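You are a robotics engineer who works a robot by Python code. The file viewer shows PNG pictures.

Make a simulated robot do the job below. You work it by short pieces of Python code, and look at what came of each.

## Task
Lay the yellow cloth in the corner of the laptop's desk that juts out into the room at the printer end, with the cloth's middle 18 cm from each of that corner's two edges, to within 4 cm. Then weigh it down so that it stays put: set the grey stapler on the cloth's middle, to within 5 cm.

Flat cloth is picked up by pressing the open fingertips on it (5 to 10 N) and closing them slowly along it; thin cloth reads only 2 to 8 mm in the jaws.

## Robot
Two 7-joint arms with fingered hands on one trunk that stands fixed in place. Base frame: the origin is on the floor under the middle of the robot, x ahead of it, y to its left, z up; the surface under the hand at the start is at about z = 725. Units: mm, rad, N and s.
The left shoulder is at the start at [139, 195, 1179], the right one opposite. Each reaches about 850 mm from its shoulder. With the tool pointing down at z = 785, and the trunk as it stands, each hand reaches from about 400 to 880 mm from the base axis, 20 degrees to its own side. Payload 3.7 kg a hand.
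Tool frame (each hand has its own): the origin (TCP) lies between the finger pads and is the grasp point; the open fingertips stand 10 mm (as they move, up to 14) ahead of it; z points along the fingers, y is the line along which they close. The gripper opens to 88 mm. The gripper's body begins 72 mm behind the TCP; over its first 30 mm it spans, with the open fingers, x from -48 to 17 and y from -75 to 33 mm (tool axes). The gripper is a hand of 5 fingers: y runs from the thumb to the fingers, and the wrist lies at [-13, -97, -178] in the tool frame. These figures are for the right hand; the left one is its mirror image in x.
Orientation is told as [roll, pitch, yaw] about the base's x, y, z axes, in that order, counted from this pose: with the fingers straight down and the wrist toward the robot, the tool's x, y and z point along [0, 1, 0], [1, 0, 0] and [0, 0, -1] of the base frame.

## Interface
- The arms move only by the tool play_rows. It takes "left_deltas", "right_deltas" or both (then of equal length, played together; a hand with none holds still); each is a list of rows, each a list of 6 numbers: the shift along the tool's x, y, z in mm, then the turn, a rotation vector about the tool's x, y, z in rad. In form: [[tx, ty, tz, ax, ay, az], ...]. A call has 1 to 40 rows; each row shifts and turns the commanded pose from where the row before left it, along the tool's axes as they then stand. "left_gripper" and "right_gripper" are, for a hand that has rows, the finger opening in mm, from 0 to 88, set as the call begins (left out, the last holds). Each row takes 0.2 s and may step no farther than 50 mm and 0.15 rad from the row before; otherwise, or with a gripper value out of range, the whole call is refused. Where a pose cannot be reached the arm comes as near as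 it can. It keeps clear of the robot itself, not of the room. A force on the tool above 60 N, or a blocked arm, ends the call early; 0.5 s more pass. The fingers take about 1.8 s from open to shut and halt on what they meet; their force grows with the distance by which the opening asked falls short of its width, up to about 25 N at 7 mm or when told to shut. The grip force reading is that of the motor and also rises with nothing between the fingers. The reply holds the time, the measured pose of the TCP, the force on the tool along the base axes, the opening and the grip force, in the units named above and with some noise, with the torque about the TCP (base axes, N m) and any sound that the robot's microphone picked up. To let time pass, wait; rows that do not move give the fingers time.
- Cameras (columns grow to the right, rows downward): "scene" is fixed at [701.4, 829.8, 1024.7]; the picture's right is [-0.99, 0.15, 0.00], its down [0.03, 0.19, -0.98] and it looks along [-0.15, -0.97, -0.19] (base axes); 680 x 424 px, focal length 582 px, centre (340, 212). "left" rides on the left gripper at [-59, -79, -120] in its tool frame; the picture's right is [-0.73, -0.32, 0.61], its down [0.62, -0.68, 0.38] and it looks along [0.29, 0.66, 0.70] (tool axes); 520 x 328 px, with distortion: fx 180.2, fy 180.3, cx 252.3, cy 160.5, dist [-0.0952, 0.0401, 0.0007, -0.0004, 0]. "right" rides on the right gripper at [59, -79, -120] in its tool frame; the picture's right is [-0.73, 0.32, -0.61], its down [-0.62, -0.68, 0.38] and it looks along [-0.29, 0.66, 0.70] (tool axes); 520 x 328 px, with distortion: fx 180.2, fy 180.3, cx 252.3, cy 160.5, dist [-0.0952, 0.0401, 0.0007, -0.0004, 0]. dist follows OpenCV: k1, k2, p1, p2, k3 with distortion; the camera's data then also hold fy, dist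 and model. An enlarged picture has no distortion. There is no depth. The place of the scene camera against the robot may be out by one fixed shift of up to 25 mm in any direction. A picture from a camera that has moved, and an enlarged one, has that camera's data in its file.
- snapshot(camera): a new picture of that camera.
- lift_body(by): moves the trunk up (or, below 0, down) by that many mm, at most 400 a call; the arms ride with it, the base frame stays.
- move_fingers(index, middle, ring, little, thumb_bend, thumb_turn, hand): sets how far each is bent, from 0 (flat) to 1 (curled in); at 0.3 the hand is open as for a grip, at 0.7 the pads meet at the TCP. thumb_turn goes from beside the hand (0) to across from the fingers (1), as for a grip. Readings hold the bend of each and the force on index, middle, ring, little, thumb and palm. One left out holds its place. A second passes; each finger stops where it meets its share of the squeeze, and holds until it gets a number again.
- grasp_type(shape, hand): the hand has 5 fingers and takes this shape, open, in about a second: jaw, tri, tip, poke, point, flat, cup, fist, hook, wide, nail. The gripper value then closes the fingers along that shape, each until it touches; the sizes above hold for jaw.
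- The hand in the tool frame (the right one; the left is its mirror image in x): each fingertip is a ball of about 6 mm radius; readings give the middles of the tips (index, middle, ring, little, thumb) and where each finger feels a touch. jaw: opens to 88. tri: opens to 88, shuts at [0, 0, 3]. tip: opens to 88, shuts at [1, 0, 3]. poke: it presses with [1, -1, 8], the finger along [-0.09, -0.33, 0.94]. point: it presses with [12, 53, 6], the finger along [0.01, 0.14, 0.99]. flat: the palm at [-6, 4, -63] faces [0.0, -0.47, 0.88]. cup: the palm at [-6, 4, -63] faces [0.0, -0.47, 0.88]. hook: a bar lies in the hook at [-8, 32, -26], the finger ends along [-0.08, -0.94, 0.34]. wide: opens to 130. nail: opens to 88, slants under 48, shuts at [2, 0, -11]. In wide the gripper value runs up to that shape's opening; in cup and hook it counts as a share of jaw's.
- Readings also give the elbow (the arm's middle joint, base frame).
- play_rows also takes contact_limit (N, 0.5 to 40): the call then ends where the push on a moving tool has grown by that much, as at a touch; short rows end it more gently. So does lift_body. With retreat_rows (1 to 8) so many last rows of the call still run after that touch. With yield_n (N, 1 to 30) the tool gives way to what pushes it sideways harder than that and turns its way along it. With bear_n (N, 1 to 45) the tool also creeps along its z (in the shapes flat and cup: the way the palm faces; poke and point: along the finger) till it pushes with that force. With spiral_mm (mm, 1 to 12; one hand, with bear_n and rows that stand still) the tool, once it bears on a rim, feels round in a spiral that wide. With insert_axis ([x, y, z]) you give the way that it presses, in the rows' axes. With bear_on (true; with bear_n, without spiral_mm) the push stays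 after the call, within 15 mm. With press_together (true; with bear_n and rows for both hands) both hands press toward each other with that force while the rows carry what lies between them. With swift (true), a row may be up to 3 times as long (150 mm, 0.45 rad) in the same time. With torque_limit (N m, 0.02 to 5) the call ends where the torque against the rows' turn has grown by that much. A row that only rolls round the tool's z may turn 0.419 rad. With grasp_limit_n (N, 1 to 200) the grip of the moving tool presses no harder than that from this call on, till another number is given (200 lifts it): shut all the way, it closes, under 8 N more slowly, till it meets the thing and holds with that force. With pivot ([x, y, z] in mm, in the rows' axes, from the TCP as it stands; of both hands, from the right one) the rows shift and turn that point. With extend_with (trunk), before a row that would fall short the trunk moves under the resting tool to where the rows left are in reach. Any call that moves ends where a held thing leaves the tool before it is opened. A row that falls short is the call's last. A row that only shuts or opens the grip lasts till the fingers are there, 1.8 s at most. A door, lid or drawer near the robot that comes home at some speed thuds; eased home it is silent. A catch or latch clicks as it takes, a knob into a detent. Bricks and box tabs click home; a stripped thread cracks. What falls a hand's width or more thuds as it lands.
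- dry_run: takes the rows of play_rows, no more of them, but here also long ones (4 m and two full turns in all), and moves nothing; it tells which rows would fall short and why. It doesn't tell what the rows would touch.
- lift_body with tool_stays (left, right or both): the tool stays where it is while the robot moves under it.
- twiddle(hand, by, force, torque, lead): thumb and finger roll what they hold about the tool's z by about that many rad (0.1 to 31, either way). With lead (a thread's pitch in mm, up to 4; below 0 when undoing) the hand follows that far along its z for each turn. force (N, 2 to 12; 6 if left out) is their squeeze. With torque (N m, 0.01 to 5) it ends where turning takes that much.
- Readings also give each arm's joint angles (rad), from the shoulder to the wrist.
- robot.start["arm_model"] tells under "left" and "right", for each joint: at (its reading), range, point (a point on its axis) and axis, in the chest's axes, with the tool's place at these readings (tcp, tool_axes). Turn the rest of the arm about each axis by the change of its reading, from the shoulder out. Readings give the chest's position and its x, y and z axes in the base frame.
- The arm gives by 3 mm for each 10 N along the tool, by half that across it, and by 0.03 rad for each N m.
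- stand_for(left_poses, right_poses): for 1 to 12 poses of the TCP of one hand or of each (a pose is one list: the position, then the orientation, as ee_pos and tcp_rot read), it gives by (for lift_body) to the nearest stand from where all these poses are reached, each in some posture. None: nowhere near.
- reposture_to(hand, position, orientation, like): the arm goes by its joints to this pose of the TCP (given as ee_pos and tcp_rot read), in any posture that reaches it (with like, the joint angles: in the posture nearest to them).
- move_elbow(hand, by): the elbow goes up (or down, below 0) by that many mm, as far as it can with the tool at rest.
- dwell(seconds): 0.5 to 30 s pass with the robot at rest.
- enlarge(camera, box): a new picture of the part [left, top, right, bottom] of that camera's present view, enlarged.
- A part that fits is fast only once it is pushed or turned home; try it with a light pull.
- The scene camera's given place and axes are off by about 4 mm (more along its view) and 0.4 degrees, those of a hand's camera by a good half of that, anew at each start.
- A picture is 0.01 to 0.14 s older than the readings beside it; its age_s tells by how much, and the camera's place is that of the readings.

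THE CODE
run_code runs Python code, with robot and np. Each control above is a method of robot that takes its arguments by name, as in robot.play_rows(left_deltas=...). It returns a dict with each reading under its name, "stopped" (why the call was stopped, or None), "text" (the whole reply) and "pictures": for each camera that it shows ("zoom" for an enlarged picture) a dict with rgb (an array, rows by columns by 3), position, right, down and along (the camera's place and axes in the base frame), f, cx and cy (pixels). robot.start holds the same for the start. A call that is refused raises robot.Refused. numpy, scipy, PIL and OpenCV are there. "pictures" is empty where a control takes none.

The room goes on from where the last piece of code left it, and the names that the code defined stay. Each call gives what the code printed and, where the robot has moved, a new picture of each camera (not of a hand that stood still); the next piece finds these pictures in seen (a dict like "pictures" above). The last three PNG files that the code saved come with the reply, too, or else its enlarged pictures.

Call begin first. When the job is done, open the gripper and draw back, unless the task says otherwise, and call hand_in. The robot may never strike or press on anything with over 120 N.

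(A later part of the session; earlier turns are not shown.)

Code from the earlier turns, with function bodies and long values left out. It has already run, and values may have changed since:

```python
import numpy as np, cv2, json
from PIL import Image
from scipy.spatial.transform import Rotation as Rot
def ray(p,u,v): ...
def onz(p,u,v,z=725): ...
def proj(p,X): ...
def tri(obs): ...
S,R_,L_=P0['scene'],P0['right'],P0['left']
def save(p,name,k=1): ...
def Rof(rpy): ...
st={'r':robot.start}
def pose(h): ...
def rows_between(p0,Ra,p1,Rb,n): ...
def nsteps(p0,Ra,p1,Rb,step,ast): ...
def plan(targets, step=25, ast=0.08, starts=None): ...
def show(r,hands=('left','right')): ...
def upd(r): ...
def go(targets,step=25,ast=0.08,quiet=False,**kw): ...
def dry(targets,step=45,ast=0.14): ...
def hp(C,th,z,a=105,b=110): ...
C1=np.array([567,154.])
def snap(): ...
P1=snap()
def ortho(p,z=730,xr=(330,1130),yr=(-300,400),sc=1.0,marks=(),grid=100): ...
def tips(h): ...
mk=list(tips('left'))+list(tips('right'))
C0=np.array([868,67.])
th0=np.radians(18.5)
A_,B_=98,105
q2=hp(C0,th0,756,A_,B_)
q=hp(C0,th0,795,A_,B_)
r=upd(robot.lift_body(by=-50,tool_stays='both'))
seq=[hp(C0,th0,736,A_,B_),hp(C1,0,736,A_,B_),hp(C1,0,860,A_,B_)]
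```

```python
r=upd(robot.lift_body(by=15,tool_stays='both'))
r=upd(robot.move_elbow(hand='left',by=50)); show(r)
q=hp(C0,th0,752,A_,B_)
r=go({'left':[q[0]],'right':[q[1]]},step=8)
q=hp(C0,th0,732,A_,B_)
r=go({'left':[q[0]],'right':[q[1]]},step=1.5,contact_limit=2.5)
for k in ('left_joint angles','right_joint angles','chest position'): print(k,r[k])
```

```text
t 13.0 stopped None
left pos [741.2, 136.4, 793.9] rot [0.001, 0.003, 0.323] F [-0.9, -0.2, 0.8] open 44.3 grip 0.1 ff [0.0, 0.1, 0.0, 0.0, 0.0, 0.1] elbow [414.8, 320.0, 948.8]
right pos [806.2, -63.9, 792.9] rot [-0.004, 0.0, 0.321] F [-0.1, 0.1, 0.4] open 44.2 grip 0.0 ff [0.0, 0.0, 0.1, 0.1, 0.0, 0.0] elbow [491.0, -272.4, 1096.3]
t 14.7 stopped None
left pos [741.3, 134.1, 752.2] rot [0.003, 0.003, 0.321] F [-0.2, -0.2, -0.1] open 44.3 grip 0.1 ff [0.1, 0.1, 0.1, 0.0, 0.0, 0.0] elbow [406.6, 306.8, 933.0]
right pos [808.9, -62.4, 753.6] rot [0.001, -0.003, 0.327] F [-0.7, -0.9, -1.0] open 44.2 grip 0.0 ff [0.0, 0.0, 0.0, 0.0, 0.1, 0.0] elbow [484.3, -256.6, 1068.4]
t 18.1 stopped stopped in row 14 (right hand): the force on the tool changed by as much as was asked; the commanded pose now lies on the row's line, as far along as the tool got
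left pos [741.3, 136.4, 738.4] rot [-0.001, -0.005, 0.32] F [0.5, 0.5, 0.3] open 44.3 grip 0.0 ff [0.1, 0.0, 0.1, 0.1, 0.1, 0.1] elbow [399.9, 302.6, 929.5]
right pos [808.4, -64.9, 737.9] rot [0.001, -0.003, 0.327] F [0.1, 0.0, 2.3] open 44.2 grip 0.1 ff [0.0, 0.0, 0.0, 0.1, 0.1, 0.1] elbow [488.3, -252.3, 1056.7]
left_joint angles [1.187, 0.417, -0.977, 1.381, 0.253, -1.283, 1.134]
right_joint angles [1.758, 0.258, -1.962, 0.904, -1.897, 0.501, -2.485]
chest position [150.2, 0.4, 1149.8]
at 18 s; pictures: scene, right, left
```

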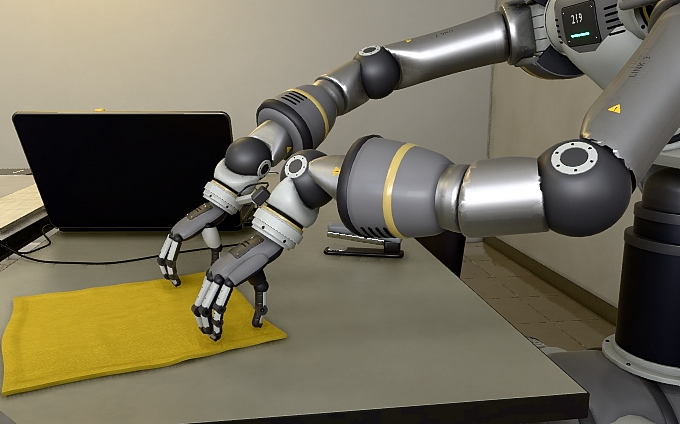

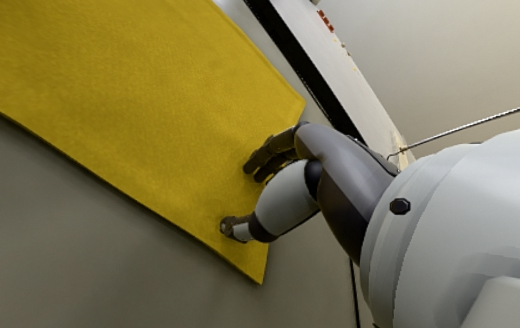

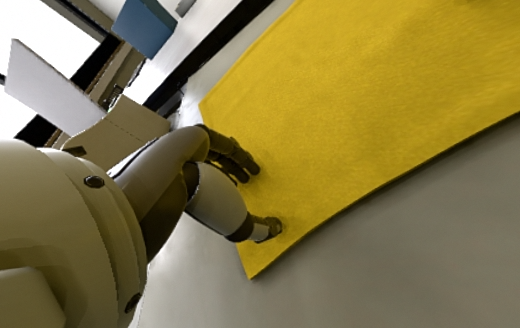

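```python
Z=[[0,0,0,0,0,0]]
r=upd(robot.play_rows(left_deltas=Z*6,right_deltas=Z*6,bear_n=5)); show(r); print(r['text'][:300])
def slide(t,step=6,bear=5):
    C=C0+(C1-C0)*t; th=th0*(1-t)
    zl=pose('left')[0][2]; zr=pose('right')[0][2]
    l=hp(C,th,zl,A_,B_)[0]; rr=hp(C,th,zr,A_,B_)[1]
    # rows are made in the level frame so that they have no z part
    starts={h:(pose(h)[0],Rof([0,0,st['r'][h+'_tcp_rot'][2]])) for h in ('left','right')}
    r=upd(robot.play_rows(**plan({'left':[l],'right':[rr]},step,0.03,starts),bear_n=bear)); show(r)
    print('wanted',l,rr)
    return r
r=slide(0.13,step=4)
P=snap()
mk=list(tips('left'))+list(tips('right'))
Image.fromarray(np.hstack([ortho(P['left'],marks=mk)[0],ortho(P['right'],marks=mk)[0]])).save('o1.png')
```

```text
t 19.8 stopped None
left pos [741.5, 136.3, 738.3] rot [-0.006, -0.006, 0.322] F [0.1, -0.2, 2.9] open 43.2 grip 0.1 ff [0.0, 0.0, 0.0, 0.0, 0.1, 0.0] elbow [401.4, 305.7, 926.7]
right pos [807.9, -64.8, 737.2] rot [0.001, -0.005, 0.327] F [0.5, -0.3, 5.8] open 44.1 grip 0.1 ff [0.0, 0.1, 0.1, 0.0, 0.1, 0.0] elbow [487.0, -251.1, 1055.2]
time_s: 19.8
left_ee_pos: [741.5, 136.3, 738.3]
left_tcp_rot: [-0.006, -0.006, 0.322]
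left_ft_force: [0.1, -0.2, 2.9]
left_mean force: [0.54, 0.03, 4.5]
left_moment: [0.01, -0.06, 0.0]
left_opening: 43.2
left_grip_force: 0.1
left_shape: jaw
left_bend: [0.5, 0.5, 0.49, 0.5, 0.5, 1.0]
left_finger forc
t 22.7 stopped None
left pos [705.3, 151.6, 736.5] rot [-0.005, -0.01, 0.285] F [0.7, -0.5, 3.8] open 43.7 grip 0.2 ff [0.0, 0.0, 0.0, 0.0, 0.1, 0.0] elbow [373.3, 340.4, 923.5]
right pos [764.6, -50.4, 738.1] rot [0.001, -0.004, 0.273] F [1.0, -0.6, 5.5] open 44.2 grip 0.1 ff [0.0, 0.1, 0.0, 0.1, 0.0, 0.1] elbow [482.5, -280.4, 1064.1]
wanted ([np.float64(705.6020367376506), np.float64(152.0257326026952), np.float64(738.3)], [0, 0, np.float64(0.28091074310848735)]) ([np.float64(763.8205065118199), np.float64(-49.74297105858657), np.float64(737.2)], [0, 0, np.float64(0.28091074310848735)])
at 23 s; pictures: scene, right, left, o1.png
```

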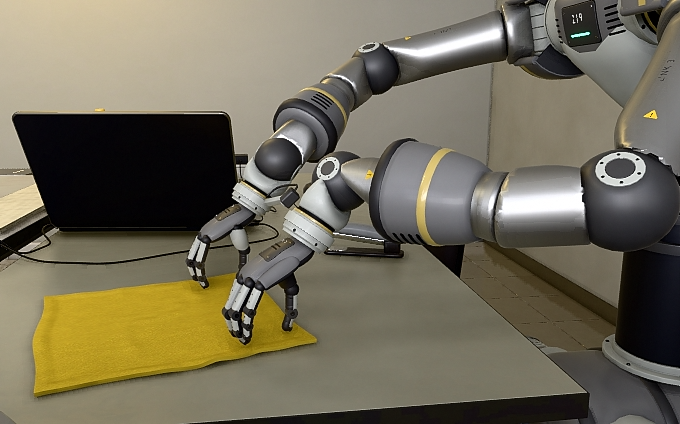

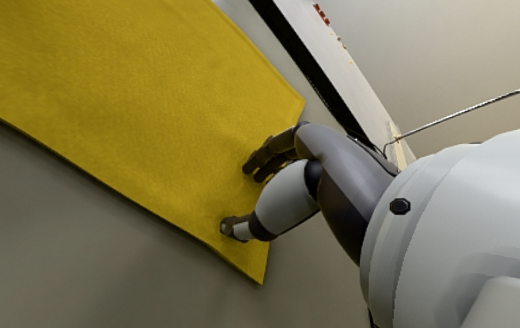

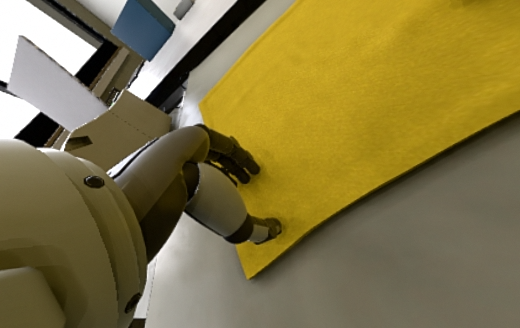

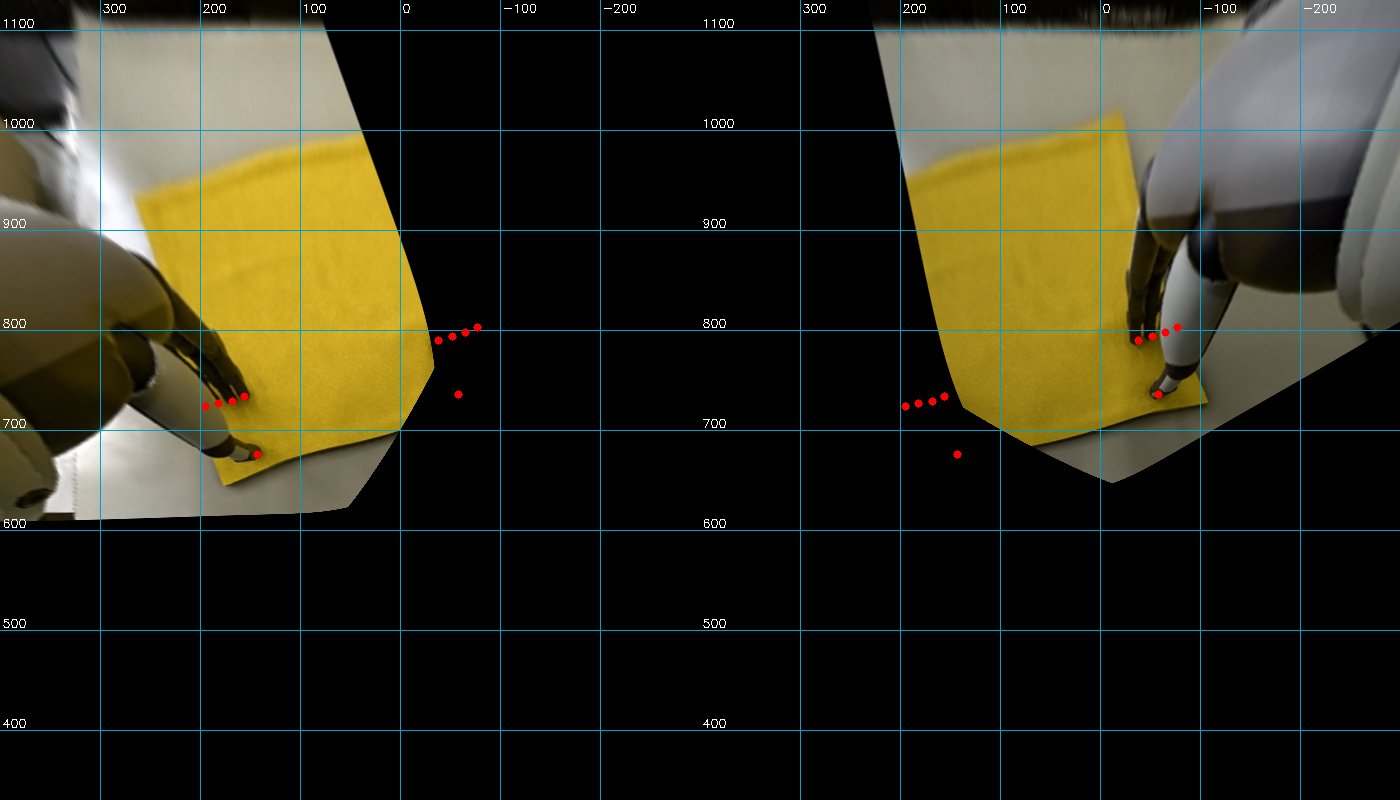

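```python
r=slide(0.35,step=6)
r=slide(0.6,step=6)
for k in ('left_joint angles','right_joint angles','chest position'): print(k,r[k])
P=snap()
mk=list(tips('left'))+list(tips('right'))
Image.fromarray(np.hstack([ortho(P['left'],marks=mk)[0],ortho(P['right'],marks=mk)[0]])).save('o1.png')
seq=[hp(C1,0,737,A_,B_)]
dry({'left':[q[0] for q in seq],'right':[q[1] for q in seq]},step=10)
```

```text
t 26.0 stopped None
left pos [644.7, 180.7, 737.7] rot [-0.009, -0.003, 0.208] F [1.4, 0.0, 4.4] open 44.6 grip 0.0 ff [0.1, 0.1, 0.1, 0.0, 0.0, 0.0] elbow [327.1, 390.6, 923.4]
right pos [688.0, -26.1, 737.3] rot [0.001, -0.009, 0.21] F [1.4, -0.4, 5.0] open 43.7 grip 0.1 ff [0.0, 0.1, 0.0, 0.0, 0.0, 0.1] elbow [474.5, -302.9, 1057.3]
wanted ([np.float64(644.9248954907266), np.float64(179.72879294375096), np.float64(736.5)], [0, 0, np.float64(0.20987584255231814)]) ([np.float64(688.6759738584169), np.float64(-25.663132753595306), np.float64(738.1)], [0, 0, np.float64(0.20987584255231814)])
t 29.5 stopped None
left pos [578.1, 211.5, 737.2] rot [0.001, -0.008, 0.132] F [1.2, -0.2, 4.5] open 43.7 grip 0.1 ff [0.0, 0.0, 0.0, 0.1, 0.0, 0.1] elbow [275.9, 442.3, 942.0]
right pos [605.5, 2.1, 736.9] rot [0.005, -0.003, 0.132] F [1.0, -0.9, 5.6] open 44.1 grip 0.1 ff [0.1, 0.0, 0.0, 0.0, 0.0, 0.1] elbow [466.5, -303.7, 1034.3]
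wanted ([np.float64(576.692688445813), np.float64(210.7035035856233), np.float64(737.7)], [0, 0, np.float64(0.1291543646475804)]) ([np.float64(603.7397637271013), np.float64(2.4525594851743477), np.float64(737.3)], [0, 0, np.float64(0.1291543646475804)])
left_joint angles [0.824, 0.901, -0.915, 2.047, 0.258, -1.243, 1.166]
right_joint angles [1.681, 0.414, -1.92, 1.805, -2.683, 1.162, -1.477]
chest position [150.9, -0.1, 1150.1]
every row is in reach
left fingertips at the last pose, as now bent (base frame): [[496.0, 254.0, 730.0], [496.0, 268.0, 731.0], [497.0, 282.0, 734.0], [498.0, 295.0, 744.0], [439.0, 259.0, 731.0]]
right fingertips at the last pose, as now bent (base frame): [[495.0, 55.0, 731.0], [495.0, 41.0, 731.0], [495.0, 27.0, 734.0], [497.0, 14.0, 744.0], [438.0, 50.0, 731.0]]
at 29 s; pictures: scene, right, left, o1.png
```

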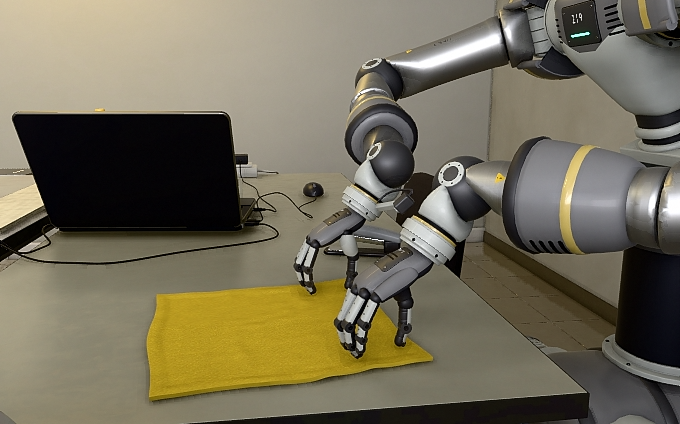

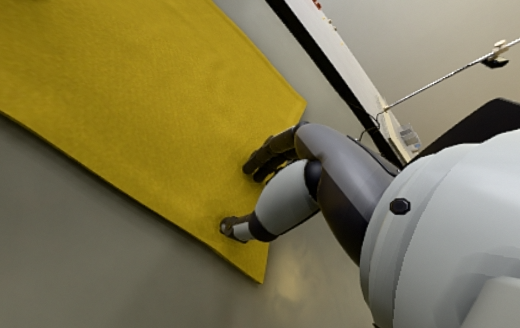

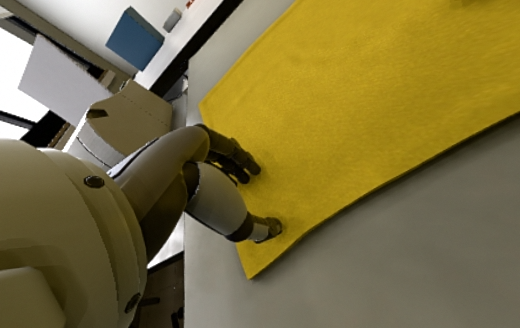

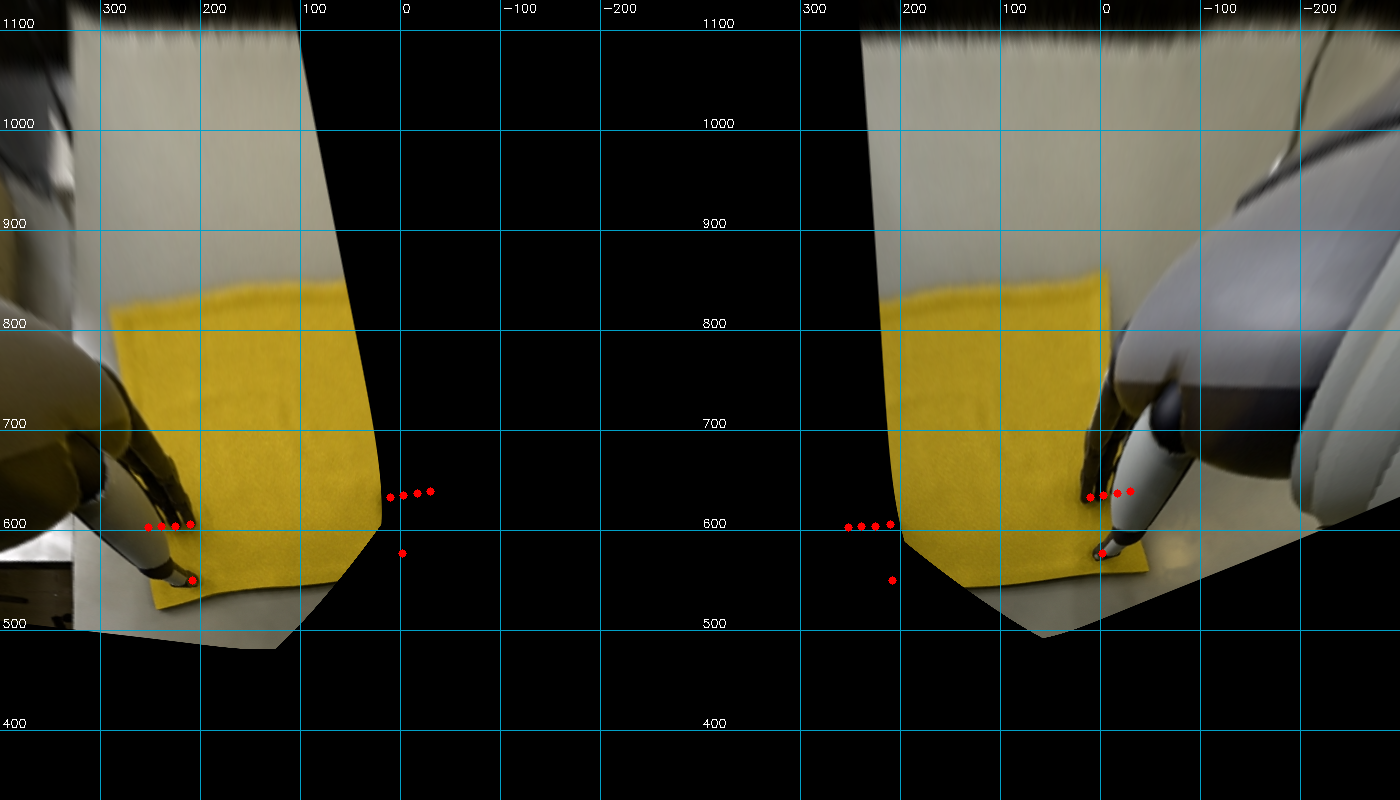

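```python
r=slide(0.8,step=6)
r=slide(0.96,step=5)
for k in ('left_joint angles','right_joint angles','chest position'): print(k,r[k])
P=snap()
mk=list(tips('left'))+list(tips('right'))
kw=dict(xr=(340,780),yr=(-60,380),sc=1.6,marks=mk,grid=50,z=727)
Image.fromarray(np.hstack([ortho(P['left'],**kw)[0],ortho(P['right'],**kw)[0]])).save('o1.png')
```

```text
t 32.6 stopped None
left pos [523.0, 234.1, 736.5] rot [-0.004, -0.006, 0.06] F [1.1, -0.2, 3.2] open 44.1 grip 0.2 ff [0.0, 0.0, 0.0, 0.0, 0.1, 0.0] elbow [233.3, 479.0, 977.3]
right pos [535.6, 26.2, 737.3] rot [0.0, -0.007, 0.06] F [0.7, -0.5, 5.7] open 44.1 grip 0.1 ff [0.0, 0.1, 0.1, 0.0, 0.0, 0.0] elbow [468.3, -280.9, 1015.0]
wanted ([np.float64(522.6283770427659), np.float64(235.05697370978896), np.float64(737.2)], [0, 0, np.float64(0.06457718232379019)]) ([np.float64(536.1801617758871), np.float64(25.494693872631345), np.float64(736.9)], [0, 0, np.float64(0.06457718232379019)])
t 35.5 stopped None
left pos [478.6, 252.9, 737.1] rot [-0.006, -0.008, 0.017] F [0.3, 0.4, 5.9] open 44.4 grip 0.2 ff [0.0, 0.1, 0.0, 0.1, 0.0, 0.0] elbow [205.5, 504.3, 1013.6]
right pos [481.7, 43.9, 738.1] rot [-0.001, -0.002, 0.021] F [0.9, -0.8, 5.6] open 43.4 grip 0.0 ff [0.0, 0.0, 0.0, 0.0, 0.0, 0.0] elbow [461.5, -257.8, 991.1]
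wanted ([np.float64(479.6920903758022), np.float64(254.2455650903008), np.float64(736.5)], [0, 0, np.float64(0.01291543646475805)]) ([np.float64(482.40425662987025), np.float64(44.26307973923562), np.float64(737.3)], [0, 0, np.float64(0.01291543646475805)])
left_joint angles [0.555, 1.232, -0.885, 2.292, 0.161, -1.03, 1.29]
right_joint angles [1.55, 0.274, -1.941, 2.042, -2.791, 1.599, -1.196]
chest position [151.0, -0.3, 1150.1]
at 35 s; pictures: scene, right, left, o1.png
```

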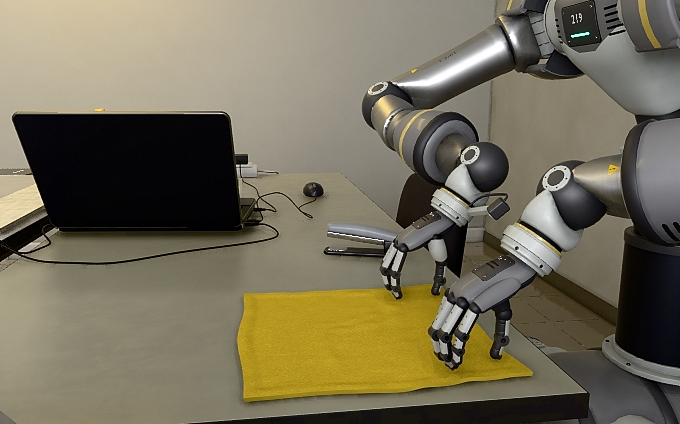

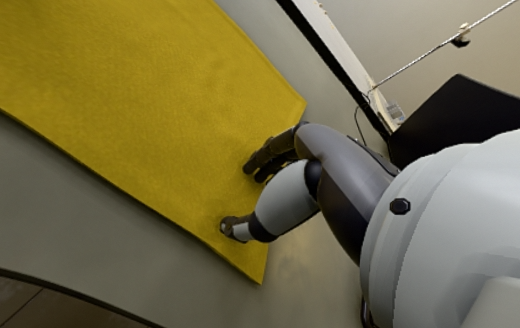

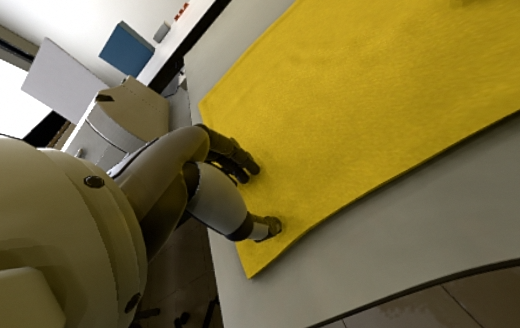

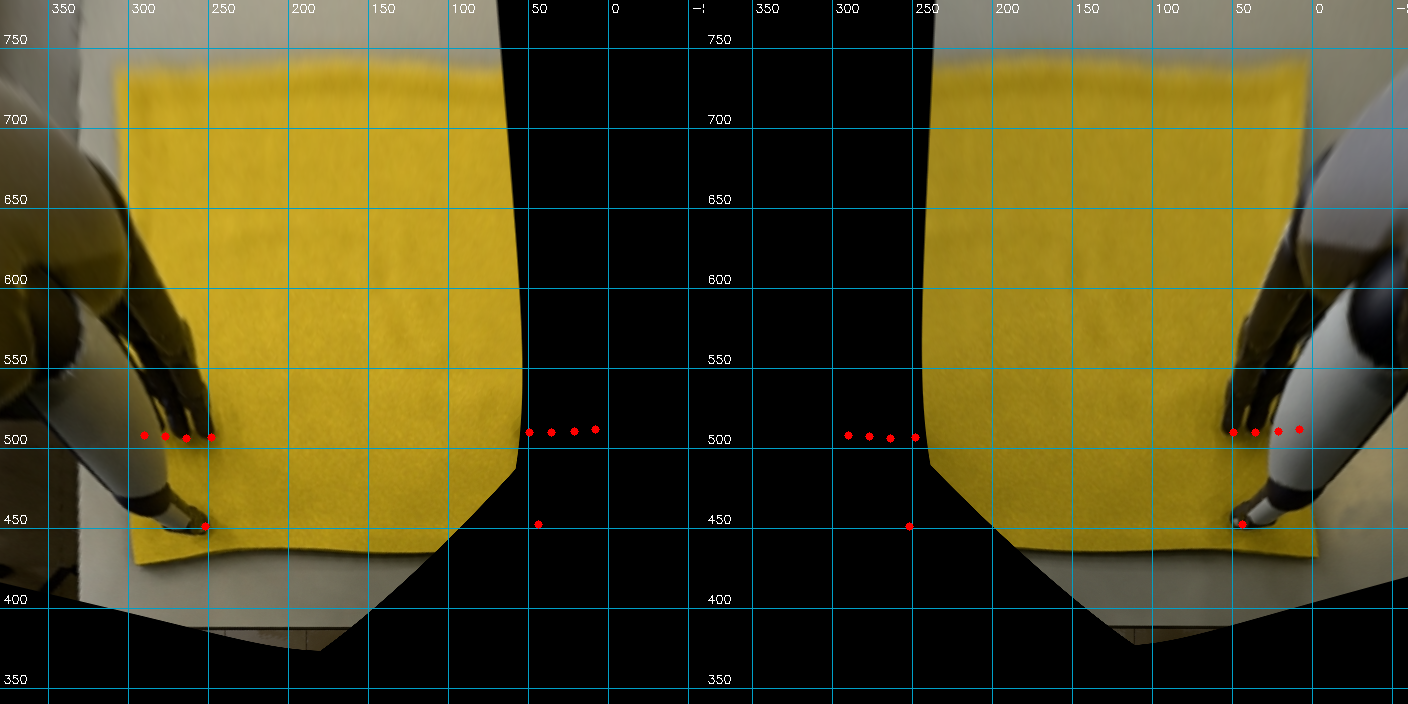

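```python
C1=np.array([565.5,152.])
r=slide(1.0,step=3)
pl,pr=pose('left')[0],pose('right')[0]
r=go({'left':[([pl[0],pl[1],760],[0,0,0])],'right':[([pr[0],pr[1],760],[0,0,0])]},step=4)
r=go({'left':[([pl[0],pl[1],800],[0,0,0])],'right':[([pr[0],pr[1],800],[0,0,0])]},step=10)
r=upd(robot.lift_body(by=60)); show(r); print(r['chest position'])
P=snap()
kw=dict(xr=(340,780),yr=(-60,380),sc=1.6,grid=50,z=727)
Image.fromarray(np.hstack([ortho(P['left'],**kw)[0],ortho(P['right'],**kw)[0]])).save('o1.png')
```

```text
t 36.9 stopped None
left pos [467.0, 259.3, 737.5] rot [-0.004, -0.007, 0.0] F [1.4, 1.2, 5.8] open 44.4 grip 0.0 ff [0.0, 0.1, 0.0, 0.0, 0.0, 0.0] elbow [200.7, 506.4, 1023.9]
right pos [467.2, 46.8, 737.7] rot [0.003, 0.0, -0.006] F [0.5, -0.7, 4.3] open 44.4 grip 0.0 ff [0.0, 0.0, 0.1, 0.1, 0.1, 0.0] elbow [458.1, -252.8, 986.1]
wanted ([np.float64(467.5), np.float64(257.0), np.float64(737.1)], [0, 0, np.float64(0.0)]) ([np.float64(467.5), np.float64(47.0), np.float64(738.1)], [0, 0, np.float64(0.0)])
t 38.5 stopped None
left pos [469.6, 259.1, 758.4] rot [-0.003, -0.004, 0.0] F [0.6, -0.6, 0.6] open 44.0 grip 0.0 ff [0.0, 0.0, 0.0, 0.1, 0.0, 0.0] elbow [201.4, 512.6, 1037.6]
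right pos [467.5, 48.5, 756.8] rot [0.0, 0.0, 0.003] F [0.6, 0.1, 0.3] open 43.7 grip 0.1 ff [0.1, 0.0, 0.0, 0.0, 0.1, 0.0] elbow [479.6, -238.6, 1023.2]
t 39.9 stopped None
left pos [463.9, 258.4, 799.1] rot [0.007, 0.006, 0.001] F [-0.2, 0.6, 0.4] open 43.9 grip 0.1 ff [0.0, 0.0, 0.1, 0.0, 0.1, 0.0] elbow [205.0, 518.0, 1056.9]
right pos [467.4, 45.1, 800.5] rot [0.0, 0.002, 0.003] F [0.2, 0.5, 0.3] open 43.7 grip 0.1 ff [0.0, 0.0, 0.0, 0.1, 0.1, 0.0] elbow [487.7, -239.7, 1052.3]
t 41.2 stopped None
left pos [465.1, 258.6, 856.1] rot [0.004, 0.01, 0.0] F [0.5, 0.8, -0.1] open 43.9 grip 0.1 ff [0.0, 0.1, 0.1, 0.1, 0.0, 0.1] elbow [158.3, 493.4, 1061.3]
right pos [468.2, 46.1, 857.9] rot [-0.002, 0.003, 0.002] F [1.1, -1.4, 1.0] open 43.7 grip 0.1 ff [0.0, 0.0, 0.0, 0.0, 0.1, 0.0] elbow [446.6, -241.9, 1153.8]
[100.3, 0.0, 1209.3]
at 41 s; pictures: scene, right, left, o1.png
```

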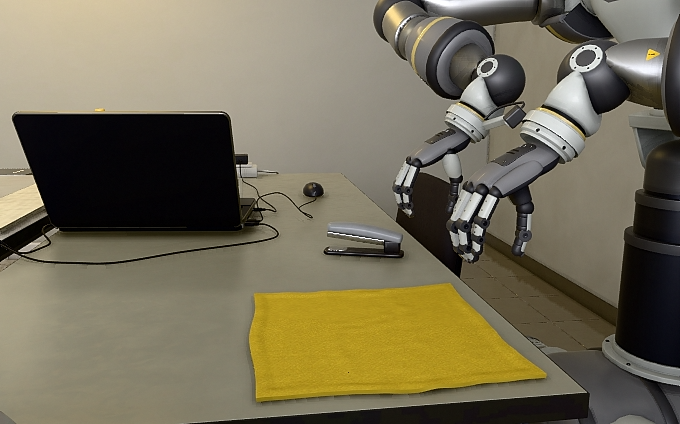

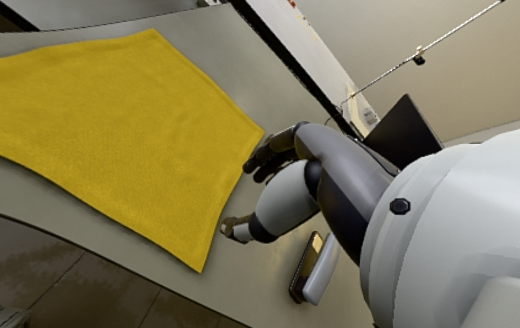

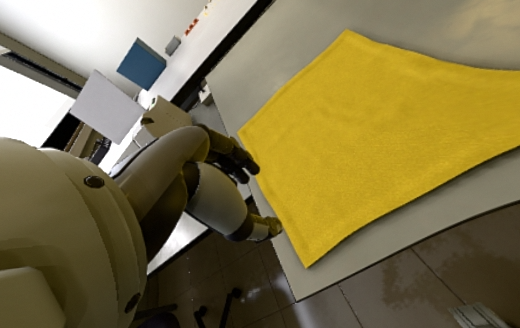

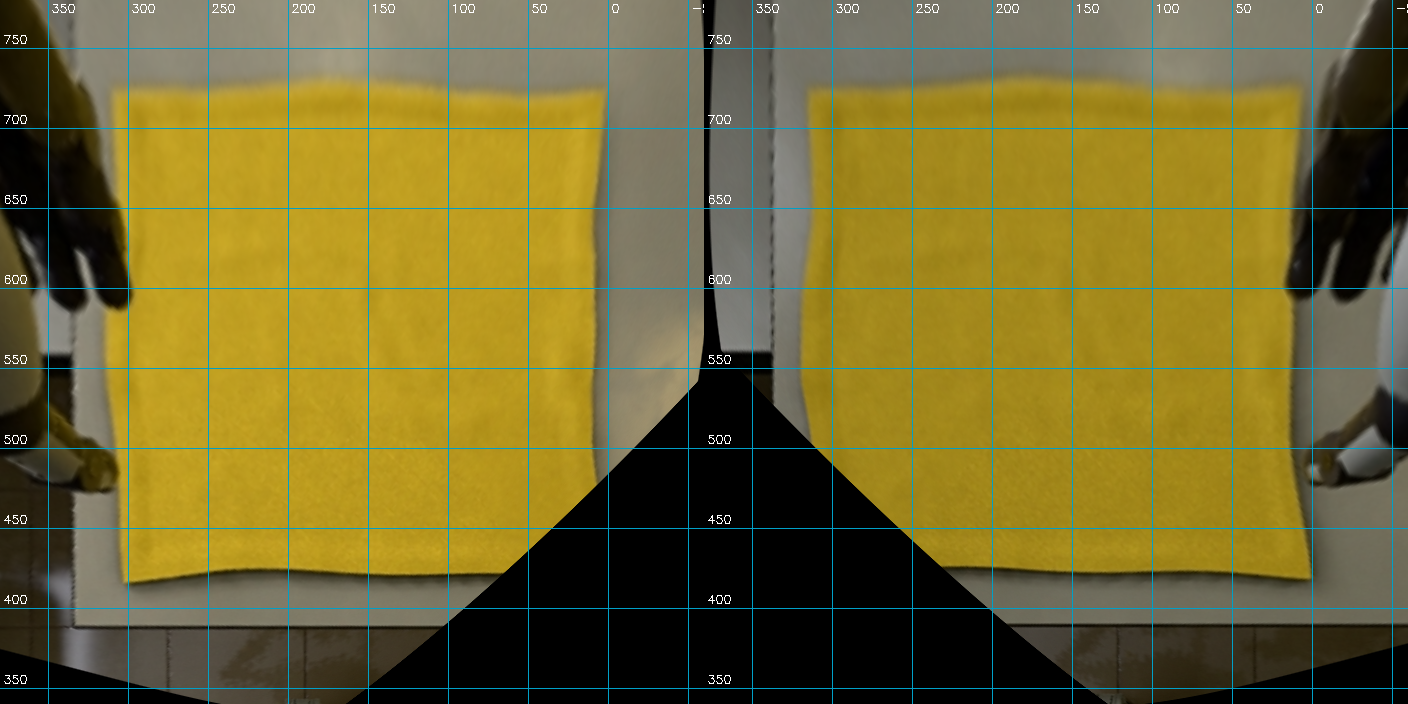

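```python
Pc=P
print(onz(P['right'],299,303,730),onz(P['right'],318,233,730))
tl=[([480,370,1000],[0,0,0])]
tr=[([500,-150,900],[0,0,np.radians(73)])]
dry({'left':tl,'right':tr},step=20,ast=0.08)
```

```text
[ 445.078 -187.94   730.   ] [ 589.552 -217.31   730.   ]
right hand would fall short: row 15, 16 (row 15: joint 3, 7 at its end (1 is at the shoulder); short by 7.0 mm and 0.052 rad; another posture of the arm reaches the last pose; with extend_with the robot looks for a place from which the rows are in reach)
left fingertips at the last pose, as now bent (base frame): [[507.0, 366.0, 1000.0], [507.0, 381.0, 999.0], [508.0, 394.0, 1003.0], [509.0, 407.0, 1013.0], [450.0, 371.0, 999.0]]
right fingertips at the last pose, as now bent (base frame): [[502.0, -122.0, 899.0], [515.0, -126.0, 899.0], [528.0, -130.0, 902.0], [541.0, -132.0, 912.0], [490.0, -178.0, 900.0]]
at 41 s; pictures: scene
```

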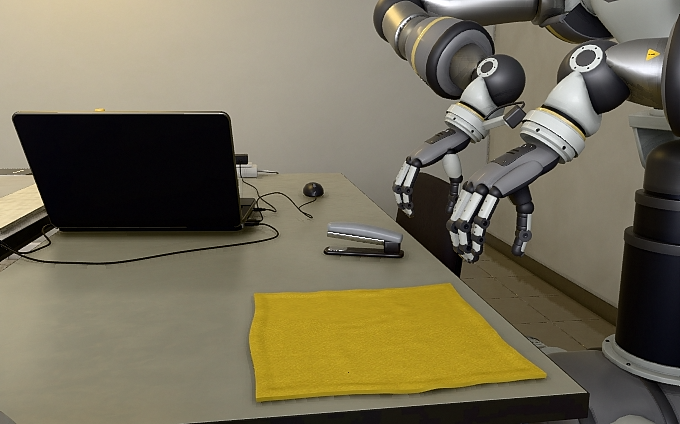

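```python
r=go({'left':[([480,370,1000],[0,0,0])],'right':[([520,-80,1000],[0,0,0.3])]},step=20)
print(r['right_joint angles'],r['chest position'],r['chest axes'])
AM=robot.start['arm_model']
def fk(h,q,r=None):
    r=r or st['r']; m=AM[h]
    T=np.eye(4);pts=[]
    for i in range(7):
        a=np.array(m['axis'][i]);a/=np.linalg.norm(a);p=np.array(m['point'][i])
        pts.append(T[:3,:3]@p+T[:3,3])
        Rm=Rot.from_rotvec(a*(q[i]-m['at'][i])).as_matrix()
        Ti=np.eye(4);Ti[:3,:3]=Rm;Ti[:3,3]=p-Rm@p
        T=T@Ti
    Cx=np.array(r['chest axes']).T;Cp=np.array(r['chest position'])
    return Cp+Cx@(T[:3,:3]@np.array(m['tcp'])+T[:3,3]),Cx@T[:3,:3]@np.array(m['tool_axes']).T,[Cp+Cx@p for p in pts]
print(fk('right',r['right_joint angles'])[:2])
from scipy.optimize import least_squares
def ik(h,p,rpy,q0,w=0.02):
    rg=np.array(AM[h]['range']);Rt=Rof(rpy)
    def f(q):
        a,b,_=fk(h,q)
        return np.r_[(a-p)/100,Rot.from_matrix(Rt.T@b).as_rotvec()*2,w*(q-np.array(q0))]
    o=least_squares(f,np.clip(q0,rg[:,0]+.01,rg[:,1]-.01),bounds=(rg[:,0],rg[:,1]))
    return o.x,np.linalg.norm(o.fun[:6]),fk(h,o.x)[2][3]
for p in ([520,-100,1000],[500,-195,880],[500,-195,760],[560,155,765]):
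    print(p,ik('right',np.array(p),[0,0,np.radians(76)],[0.8,0.8,-0.6,1.8,0.3,-1.0,0.0]))
```

```text
t 43.6 stopped None
left pos [480.6, 373.2, 1003.7] rot [0.003, -0.003, 0.0] F [0.7, -0.3, -0.6] open 43.9 grip 0.1 ff [0.0, 0.1, 0.1, 0.0, 0.0, 0.0] elbow [126.5, 512.6, 1306.3]
right pos [518.1, -80.5, 1002.5] rot [0.003, -0.003, 0.3] F [0.1, -0.2, 0.8] open 43.7 grip 0.0 ff [0.1, 0.0, 0.1, 0.0, 0.0, 0.0] elbow [366.4, -411.0, 1263.5]
[2.093, 0.787, -1.984, 2.292, -2.224, 1.094, -1.721] [99.6, -0.5, 1209.5] [[0.973, 0.0, -0.2308], [0.0, 1.0, -0.0001], [0.2308, 0.0001, 0.973]]
(array([ 518.2  ,  -80.895, 1002.091]), array([[-0.296,  0.955,  0.003],
       [ 0.955,  0.296,  0.003],
       [ 0.002,  0.004, -1.   ]]))
[520, -100, 1000] (array([ 0.988,  0.674, -0.591,  2.025,  1.364, -1.533, -0.354]), np.float64(0.0003013057931511675), array([ 322.583, -390.187, 1025.118]))
[500, -195, 880] (array([ 0.611,  0.891, -0.483,  1.95 ,  1.403, -1.29 , -0.733]), np.float64(0.0004616867839507055), array([ 225.152, -445.461, 1010.194]))
[500, -195, 760] (array([ 0.496,  0.774, -0.555,  1.708,  1.311, -1.122, -0.968]), np.float64(0.0006038041883288471), array([ 208.391, -416.923,  971.151]))
[560, 155, 765] (array([ 0.87 , -0.032, -0.9  ,  1.193,  0.797, -1.074, -0.566]), np.float64(0.0005146646864820034), array([ 331.572, -161.398,  949.316]))
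at 44 s; pictures: scene, right, left
```

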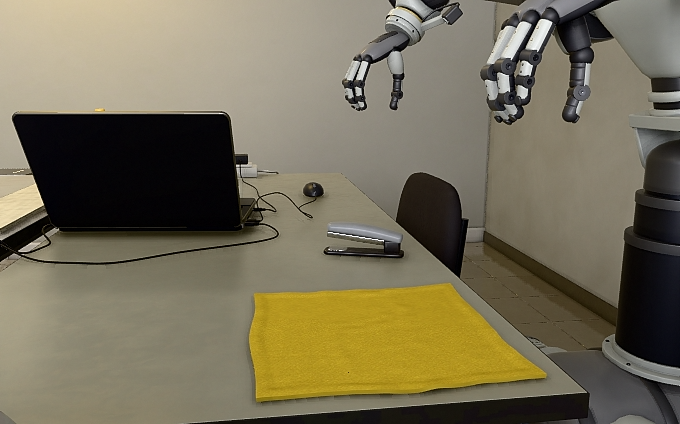

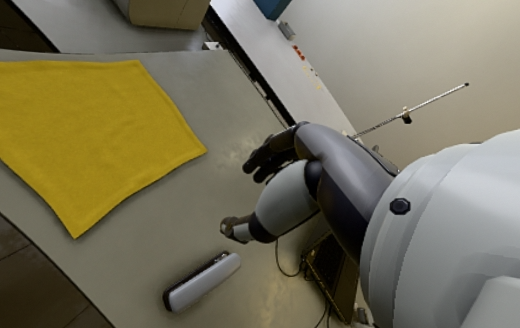

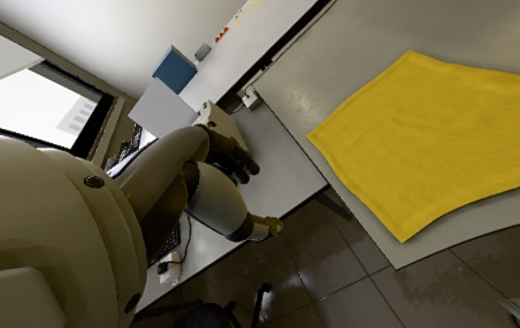

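```python
ZA=robot.enlarge(camera='right',box=[140,235,270,325])['pictures']['zoom']; save(ZA,'za.png',2)
PA=snap()
q0=np.array(st['r']['right_joint angles'])
for yaw in (0.3,0.8,np.radians(76)):
    q1,e,el=ik('right',np.array([520,-100,1000]),[0,0,yaw],[1.2,0.9,-0.9,2.0,0.9,-1.3,0.5])
    print(yaw,q1,e,el)
    for t in np.linspace(0,1,7):
        a,b,pts=fk('right',q0+(q1-q0)*t); print('  ',a.round(),pts[3].round(),pts[5].round())
```

```text
0.3 [ 1.166  0.779 -0.944  2.296  0.78  -1.586  0.913] 0.00020325119753971822 [ 333.565 -412.034 1067.982]
   [ 518.  -81. 1002.] [ 366. -412. 1266.] [ 429. -122. 1180.]
   [ 425.   41. 1045.] [ 374. -410. 1232.] [ 426. -111. 1179.]
   [ 419.   97. 1165.] [ 376. -409. 1198.] [ 424. -105. 1180.]
   [ 501.   73. 1241.] [ 373. -409. 1164.] [ 424. -105. 1182.]
   [ 589.    6. 1205.] [ 365. -409. 1130.] [ 425. -111. 1182.]
   [ 600.  -56. 1096.] [ 351. -410. 1098.] [ 428. -123. 1181.]
   [ 520. -100. 1000.] [ 334. -412. 1068.] [ 431. -141. 1178.]
0.8 [ 1.181  0.873 -0.926  2.202  1.108 -1.296  0.355] 7.1985433903718e-05 [ 318.258 -435.122 1084.289]
   [ 518.  -81. 1002.] [ 366. -412. 1266.] [ 429. -122. 1180.]
   [ 430.   29. 1039.] [ 370. -414. 1233.] [ 432. -116. 1181.]
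   [ 428.   84. 1153.] [ 369. -417. 1199.] [ 436. -116. 1183.]
   [ 515.   61. 1228.] [ 363. -421. 1167.] [ 442. -123. 1184.]
   [ 605.   -6. 1193.] [ 352. -425. 1137.] [ 449. -136. 1184.]
   [ 611.  -66. 1085.] [ 337. -430. 1109.] [ 456. -154. 1182.]
   [ 520. -100. 1000.] [ 318. -435. 1084.] [ 461. -178. 1178.]
1.3264502315156905 [ 1.156  0.817 -0.838  2.025  1.471 -1.333 -0.323] 0.0003478691796162777 [ 325.839 -422.817 1073.693]
   [ 518.  -81. 1002.] [ 366. -412. 1266.] [ 429. -122. 1180.]
   [ 433.   31. 1043.] [ 372. -412. 1232.] [ 440. -115. 1184.]
   [ 445.   87. 1167.] [ 373. -413. 1198.] [ 453. -114. 1188.]
   [ 552.   55. 1241.] [ 369. -414. 1165.] [ 467. -123. 1191.]
   [ 648.  -23. 1188.] [ 359. -416. 1132.] [ 482. -139. 1191.]
   [ 636.  -79. 1066.] [ 345. -419. 1102.] [ 496. -164. 1187.]
   [ 520. -100. 1000.] [ 326. -423. 1074.] [ 509. -197. 1178.]
at 44 s; pictures: za.png
```

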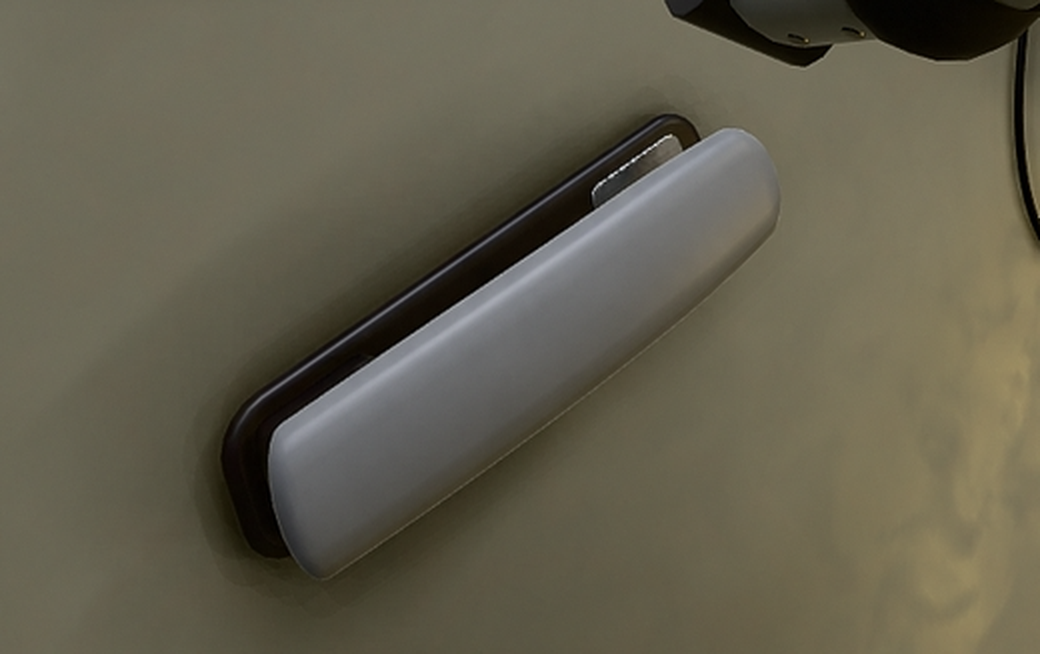

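```python
try:
    r=upd(robot.reposture_to(hand='right',position=[520,-100,1040],orientation=[0,0,float(np.radians(76))],like=[1.156,0.817,-0.838,2.025,1.471,-1.333,-0.323]))
    show(r); print(r['right_joint angles']); print(r['text'][:200])
except robot.Refused as e: print('refused',e)
```

```text
t 49.2 stopped None
left pos [480.6, 373.6, 1003.4] rot [0.003, -0.002, 0.0] F [0.6, 0.6, 0.2] open 43.9 grip 0.1 ff [0.0, 0.1, 0.1, 0.0, 0.1, 0.0] elbow [126.5, 512.6, 1306.3]
right pos [521.1, -100.2, 1039.9] rot [0.001, -0.003, 1.326] F [0.3, -0.9, 0.8] open 43.7 grip 0.1 ff [0.0, 0.0, 0.0, 0.0, 0.1, 0.0] elbow [338.3, -418.1, 1088.8]
[1.227, 0.805, -0.803, 2.026, 1.527, -1.4, -0.283]
time_s: 49.2
left_ee_pos: [480.6, 373.6, 1003.4]
left_tcp_rot: [0.003, -0.002, 0.0]
left_ft_force: [0.6, 0.6, 0.2]
left_moment: [0.0, -0.01, -0.03]
left_opening: 43.9
left_grip_force: 0.1
left_shape:
at 49 s; pictures: scene, right
```

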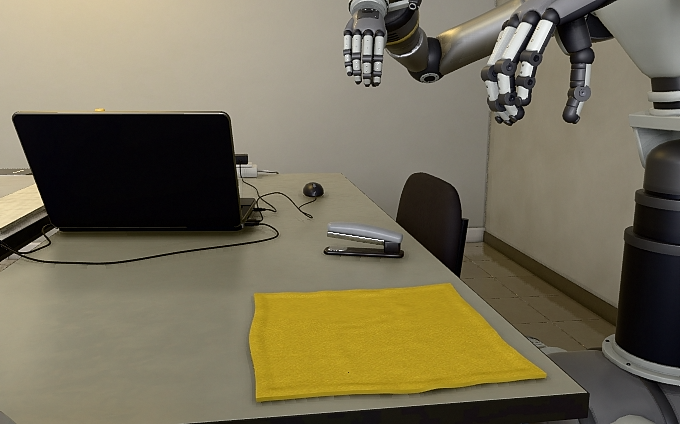

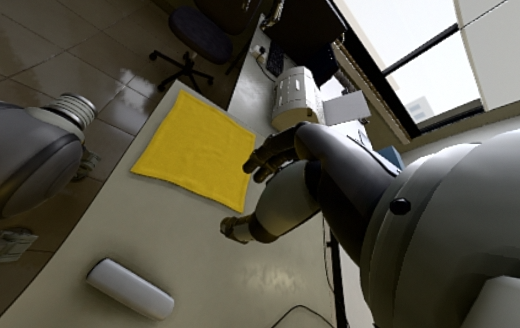

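```python
PB=snap()
r=go({'right':[([510,-195,870],[0,0,np.radians(76)])]},step=18,right_gripper=80)
PC=snap()
kw=dict(xr=(400,630),yr=(-290,-110),sc=2.5,grid=20)
mk=list(tips('right'))
Image.fromarray(np.hstack([ortho(p,z=772,marks=mk,**kw)[0] for p in (ZA,PB['right'],PC['right'])])).save('o1.png')
Image.fromarray(np.hstack([ortho(p,z=731,marks=mk,**kw)[0] for p in (ZA,PB['right'],PC['right'])])).save('o2.png')
```

```text
t 51.9 stopped None
left pos [480.3, 373.8, 1003.9] rot [0.003, -0.003, 0.0] F [-0.1, -0.2, -0.9] open 43.9 grip 0.1 ff [0.0, 0.0, 0.0, 0.0, 0.0, 0.0] elbow [126.5, 512.6, 1306.3]
right pos [507.3, -196.4, 870.2] rot [-0.004, 0.004, 1.327] F [-0.2, 0.2, 0.0] open 80.1 grip 0.1 ff [0.1, 0.0, 0.0, 0.0, 0.0, 0.1] elbow [240.5, -466.6, 1059.1]
at 52 s; pictures: scene, right, o1.png, o2.png
```

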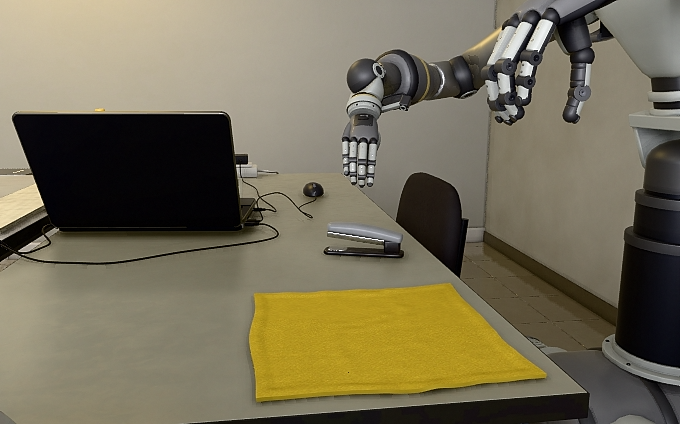

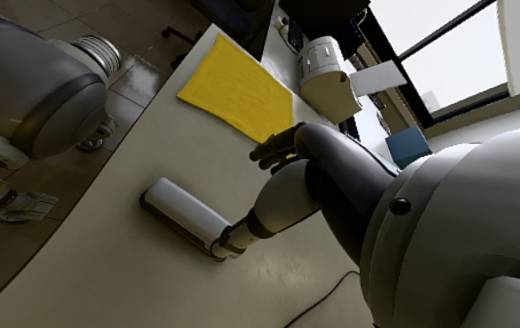

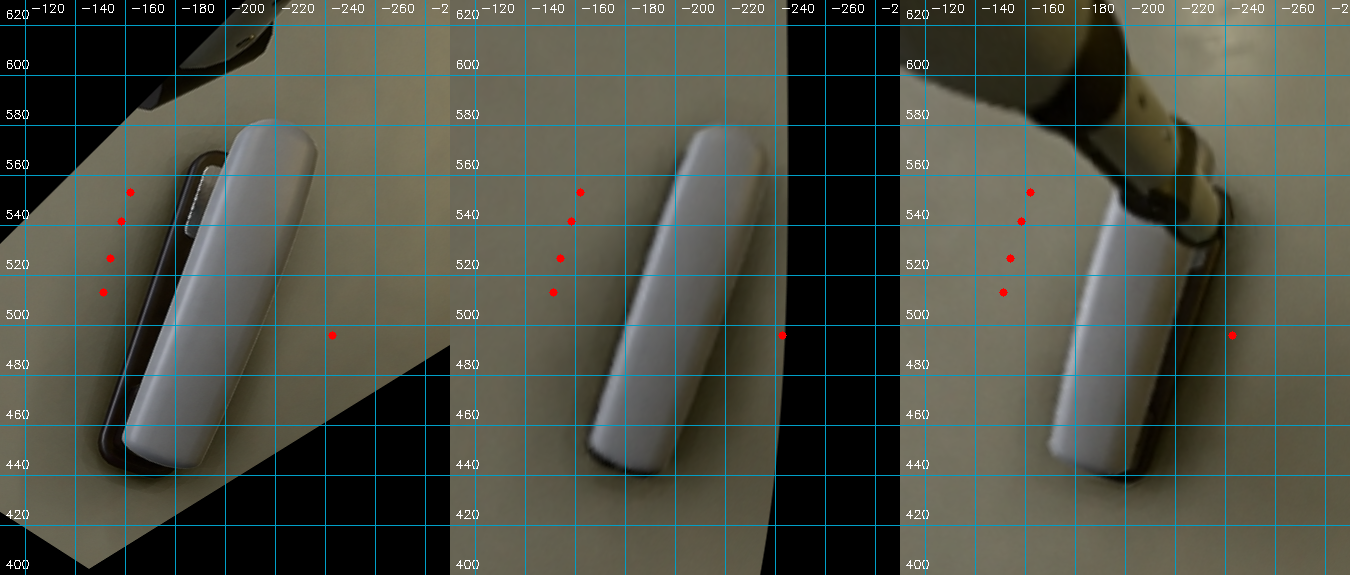

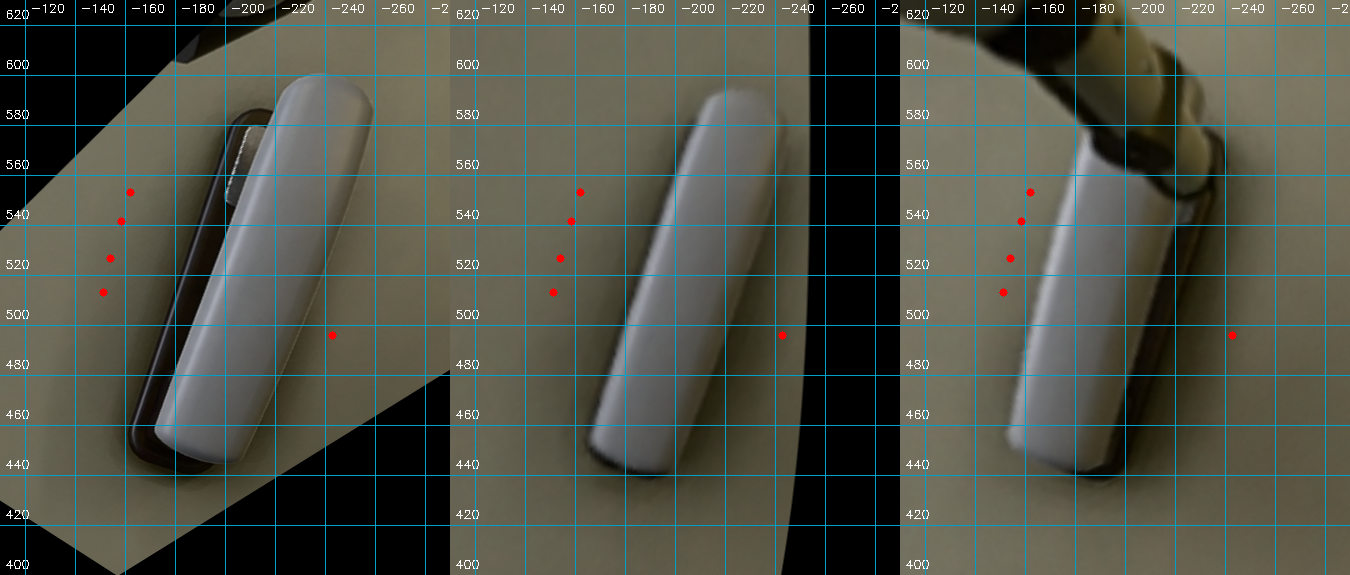

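```python
yw=np.radians(73.2)
r=go({'right':[([507,-197.5,815],[0,0,yw])]},step=10,right_gripper=72)
r=go({'right':[([507,-197.5,769],[0,0,yw])]},step=4,contact_limit=3)
print(tips('right'))
z=robot.enlarge(camera='scene',box=[295,170,445,275])['pictures']['zoom']; save(z,'z1.png',1.5)
z=robot.enlarge(camera='right',box=[110,90,350,280])['pictures']['zoom']; save(z,'z2.png',2)
```

```text
t 53.6 stopped None
left pos [480.4, 373.7, 1003.8] rot [0.003, -0.003, 0.0] F [0.6, -0.1, -1.2] open 43.9 grip 0.0 ff [0.1, 0.0, 0.1, 0.0, 0.1, 0.0] elbow [126.5, 512.6, 1306.3]
right pos [507.1, -196.8, 816.2] rot [0.0, 0.005, 1.278] F [-0.4, 0.2, 0.2] open 73.8 grip 0.1 ff [0.0, 0.0, 0.0, 0.0, 0.0, 0.0] elbow [235.5, -459.3, 1034.5]
t 56.4 stopped None
left pos [480.4, 373.7, 1003.8] rot [0.003, -0.003, 0.0] F [0.6, 0.5, 0.1] open 43.9 grip 0.1 ff [0.0, 0.1, 0.0, 0.1, 0.0, 0.0] elbow [126.5, 512.6, 1306.3]
right pos [506.8, -195.5, 770.9] rot [0.0, -0.002, 1.277] F [-0.3, 0.5, 0.0] open 73.9 grip 0.0 ff [0.0, 0.0, 0.0, 0.0, 0.1, 0.0] elbow [234.7, -444.9, 1016.8]
[[ 514.475 -154.247  766.883]
 [ 527.645 -158.025  768.084]
 [ 540.505 -163.175  770.681]
 [ 552.531 -165.9    783.683]
 [ 493.871 -236.507  768.114]]
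at 56 s; pictures: scene, right, z1.png, z2.png
```

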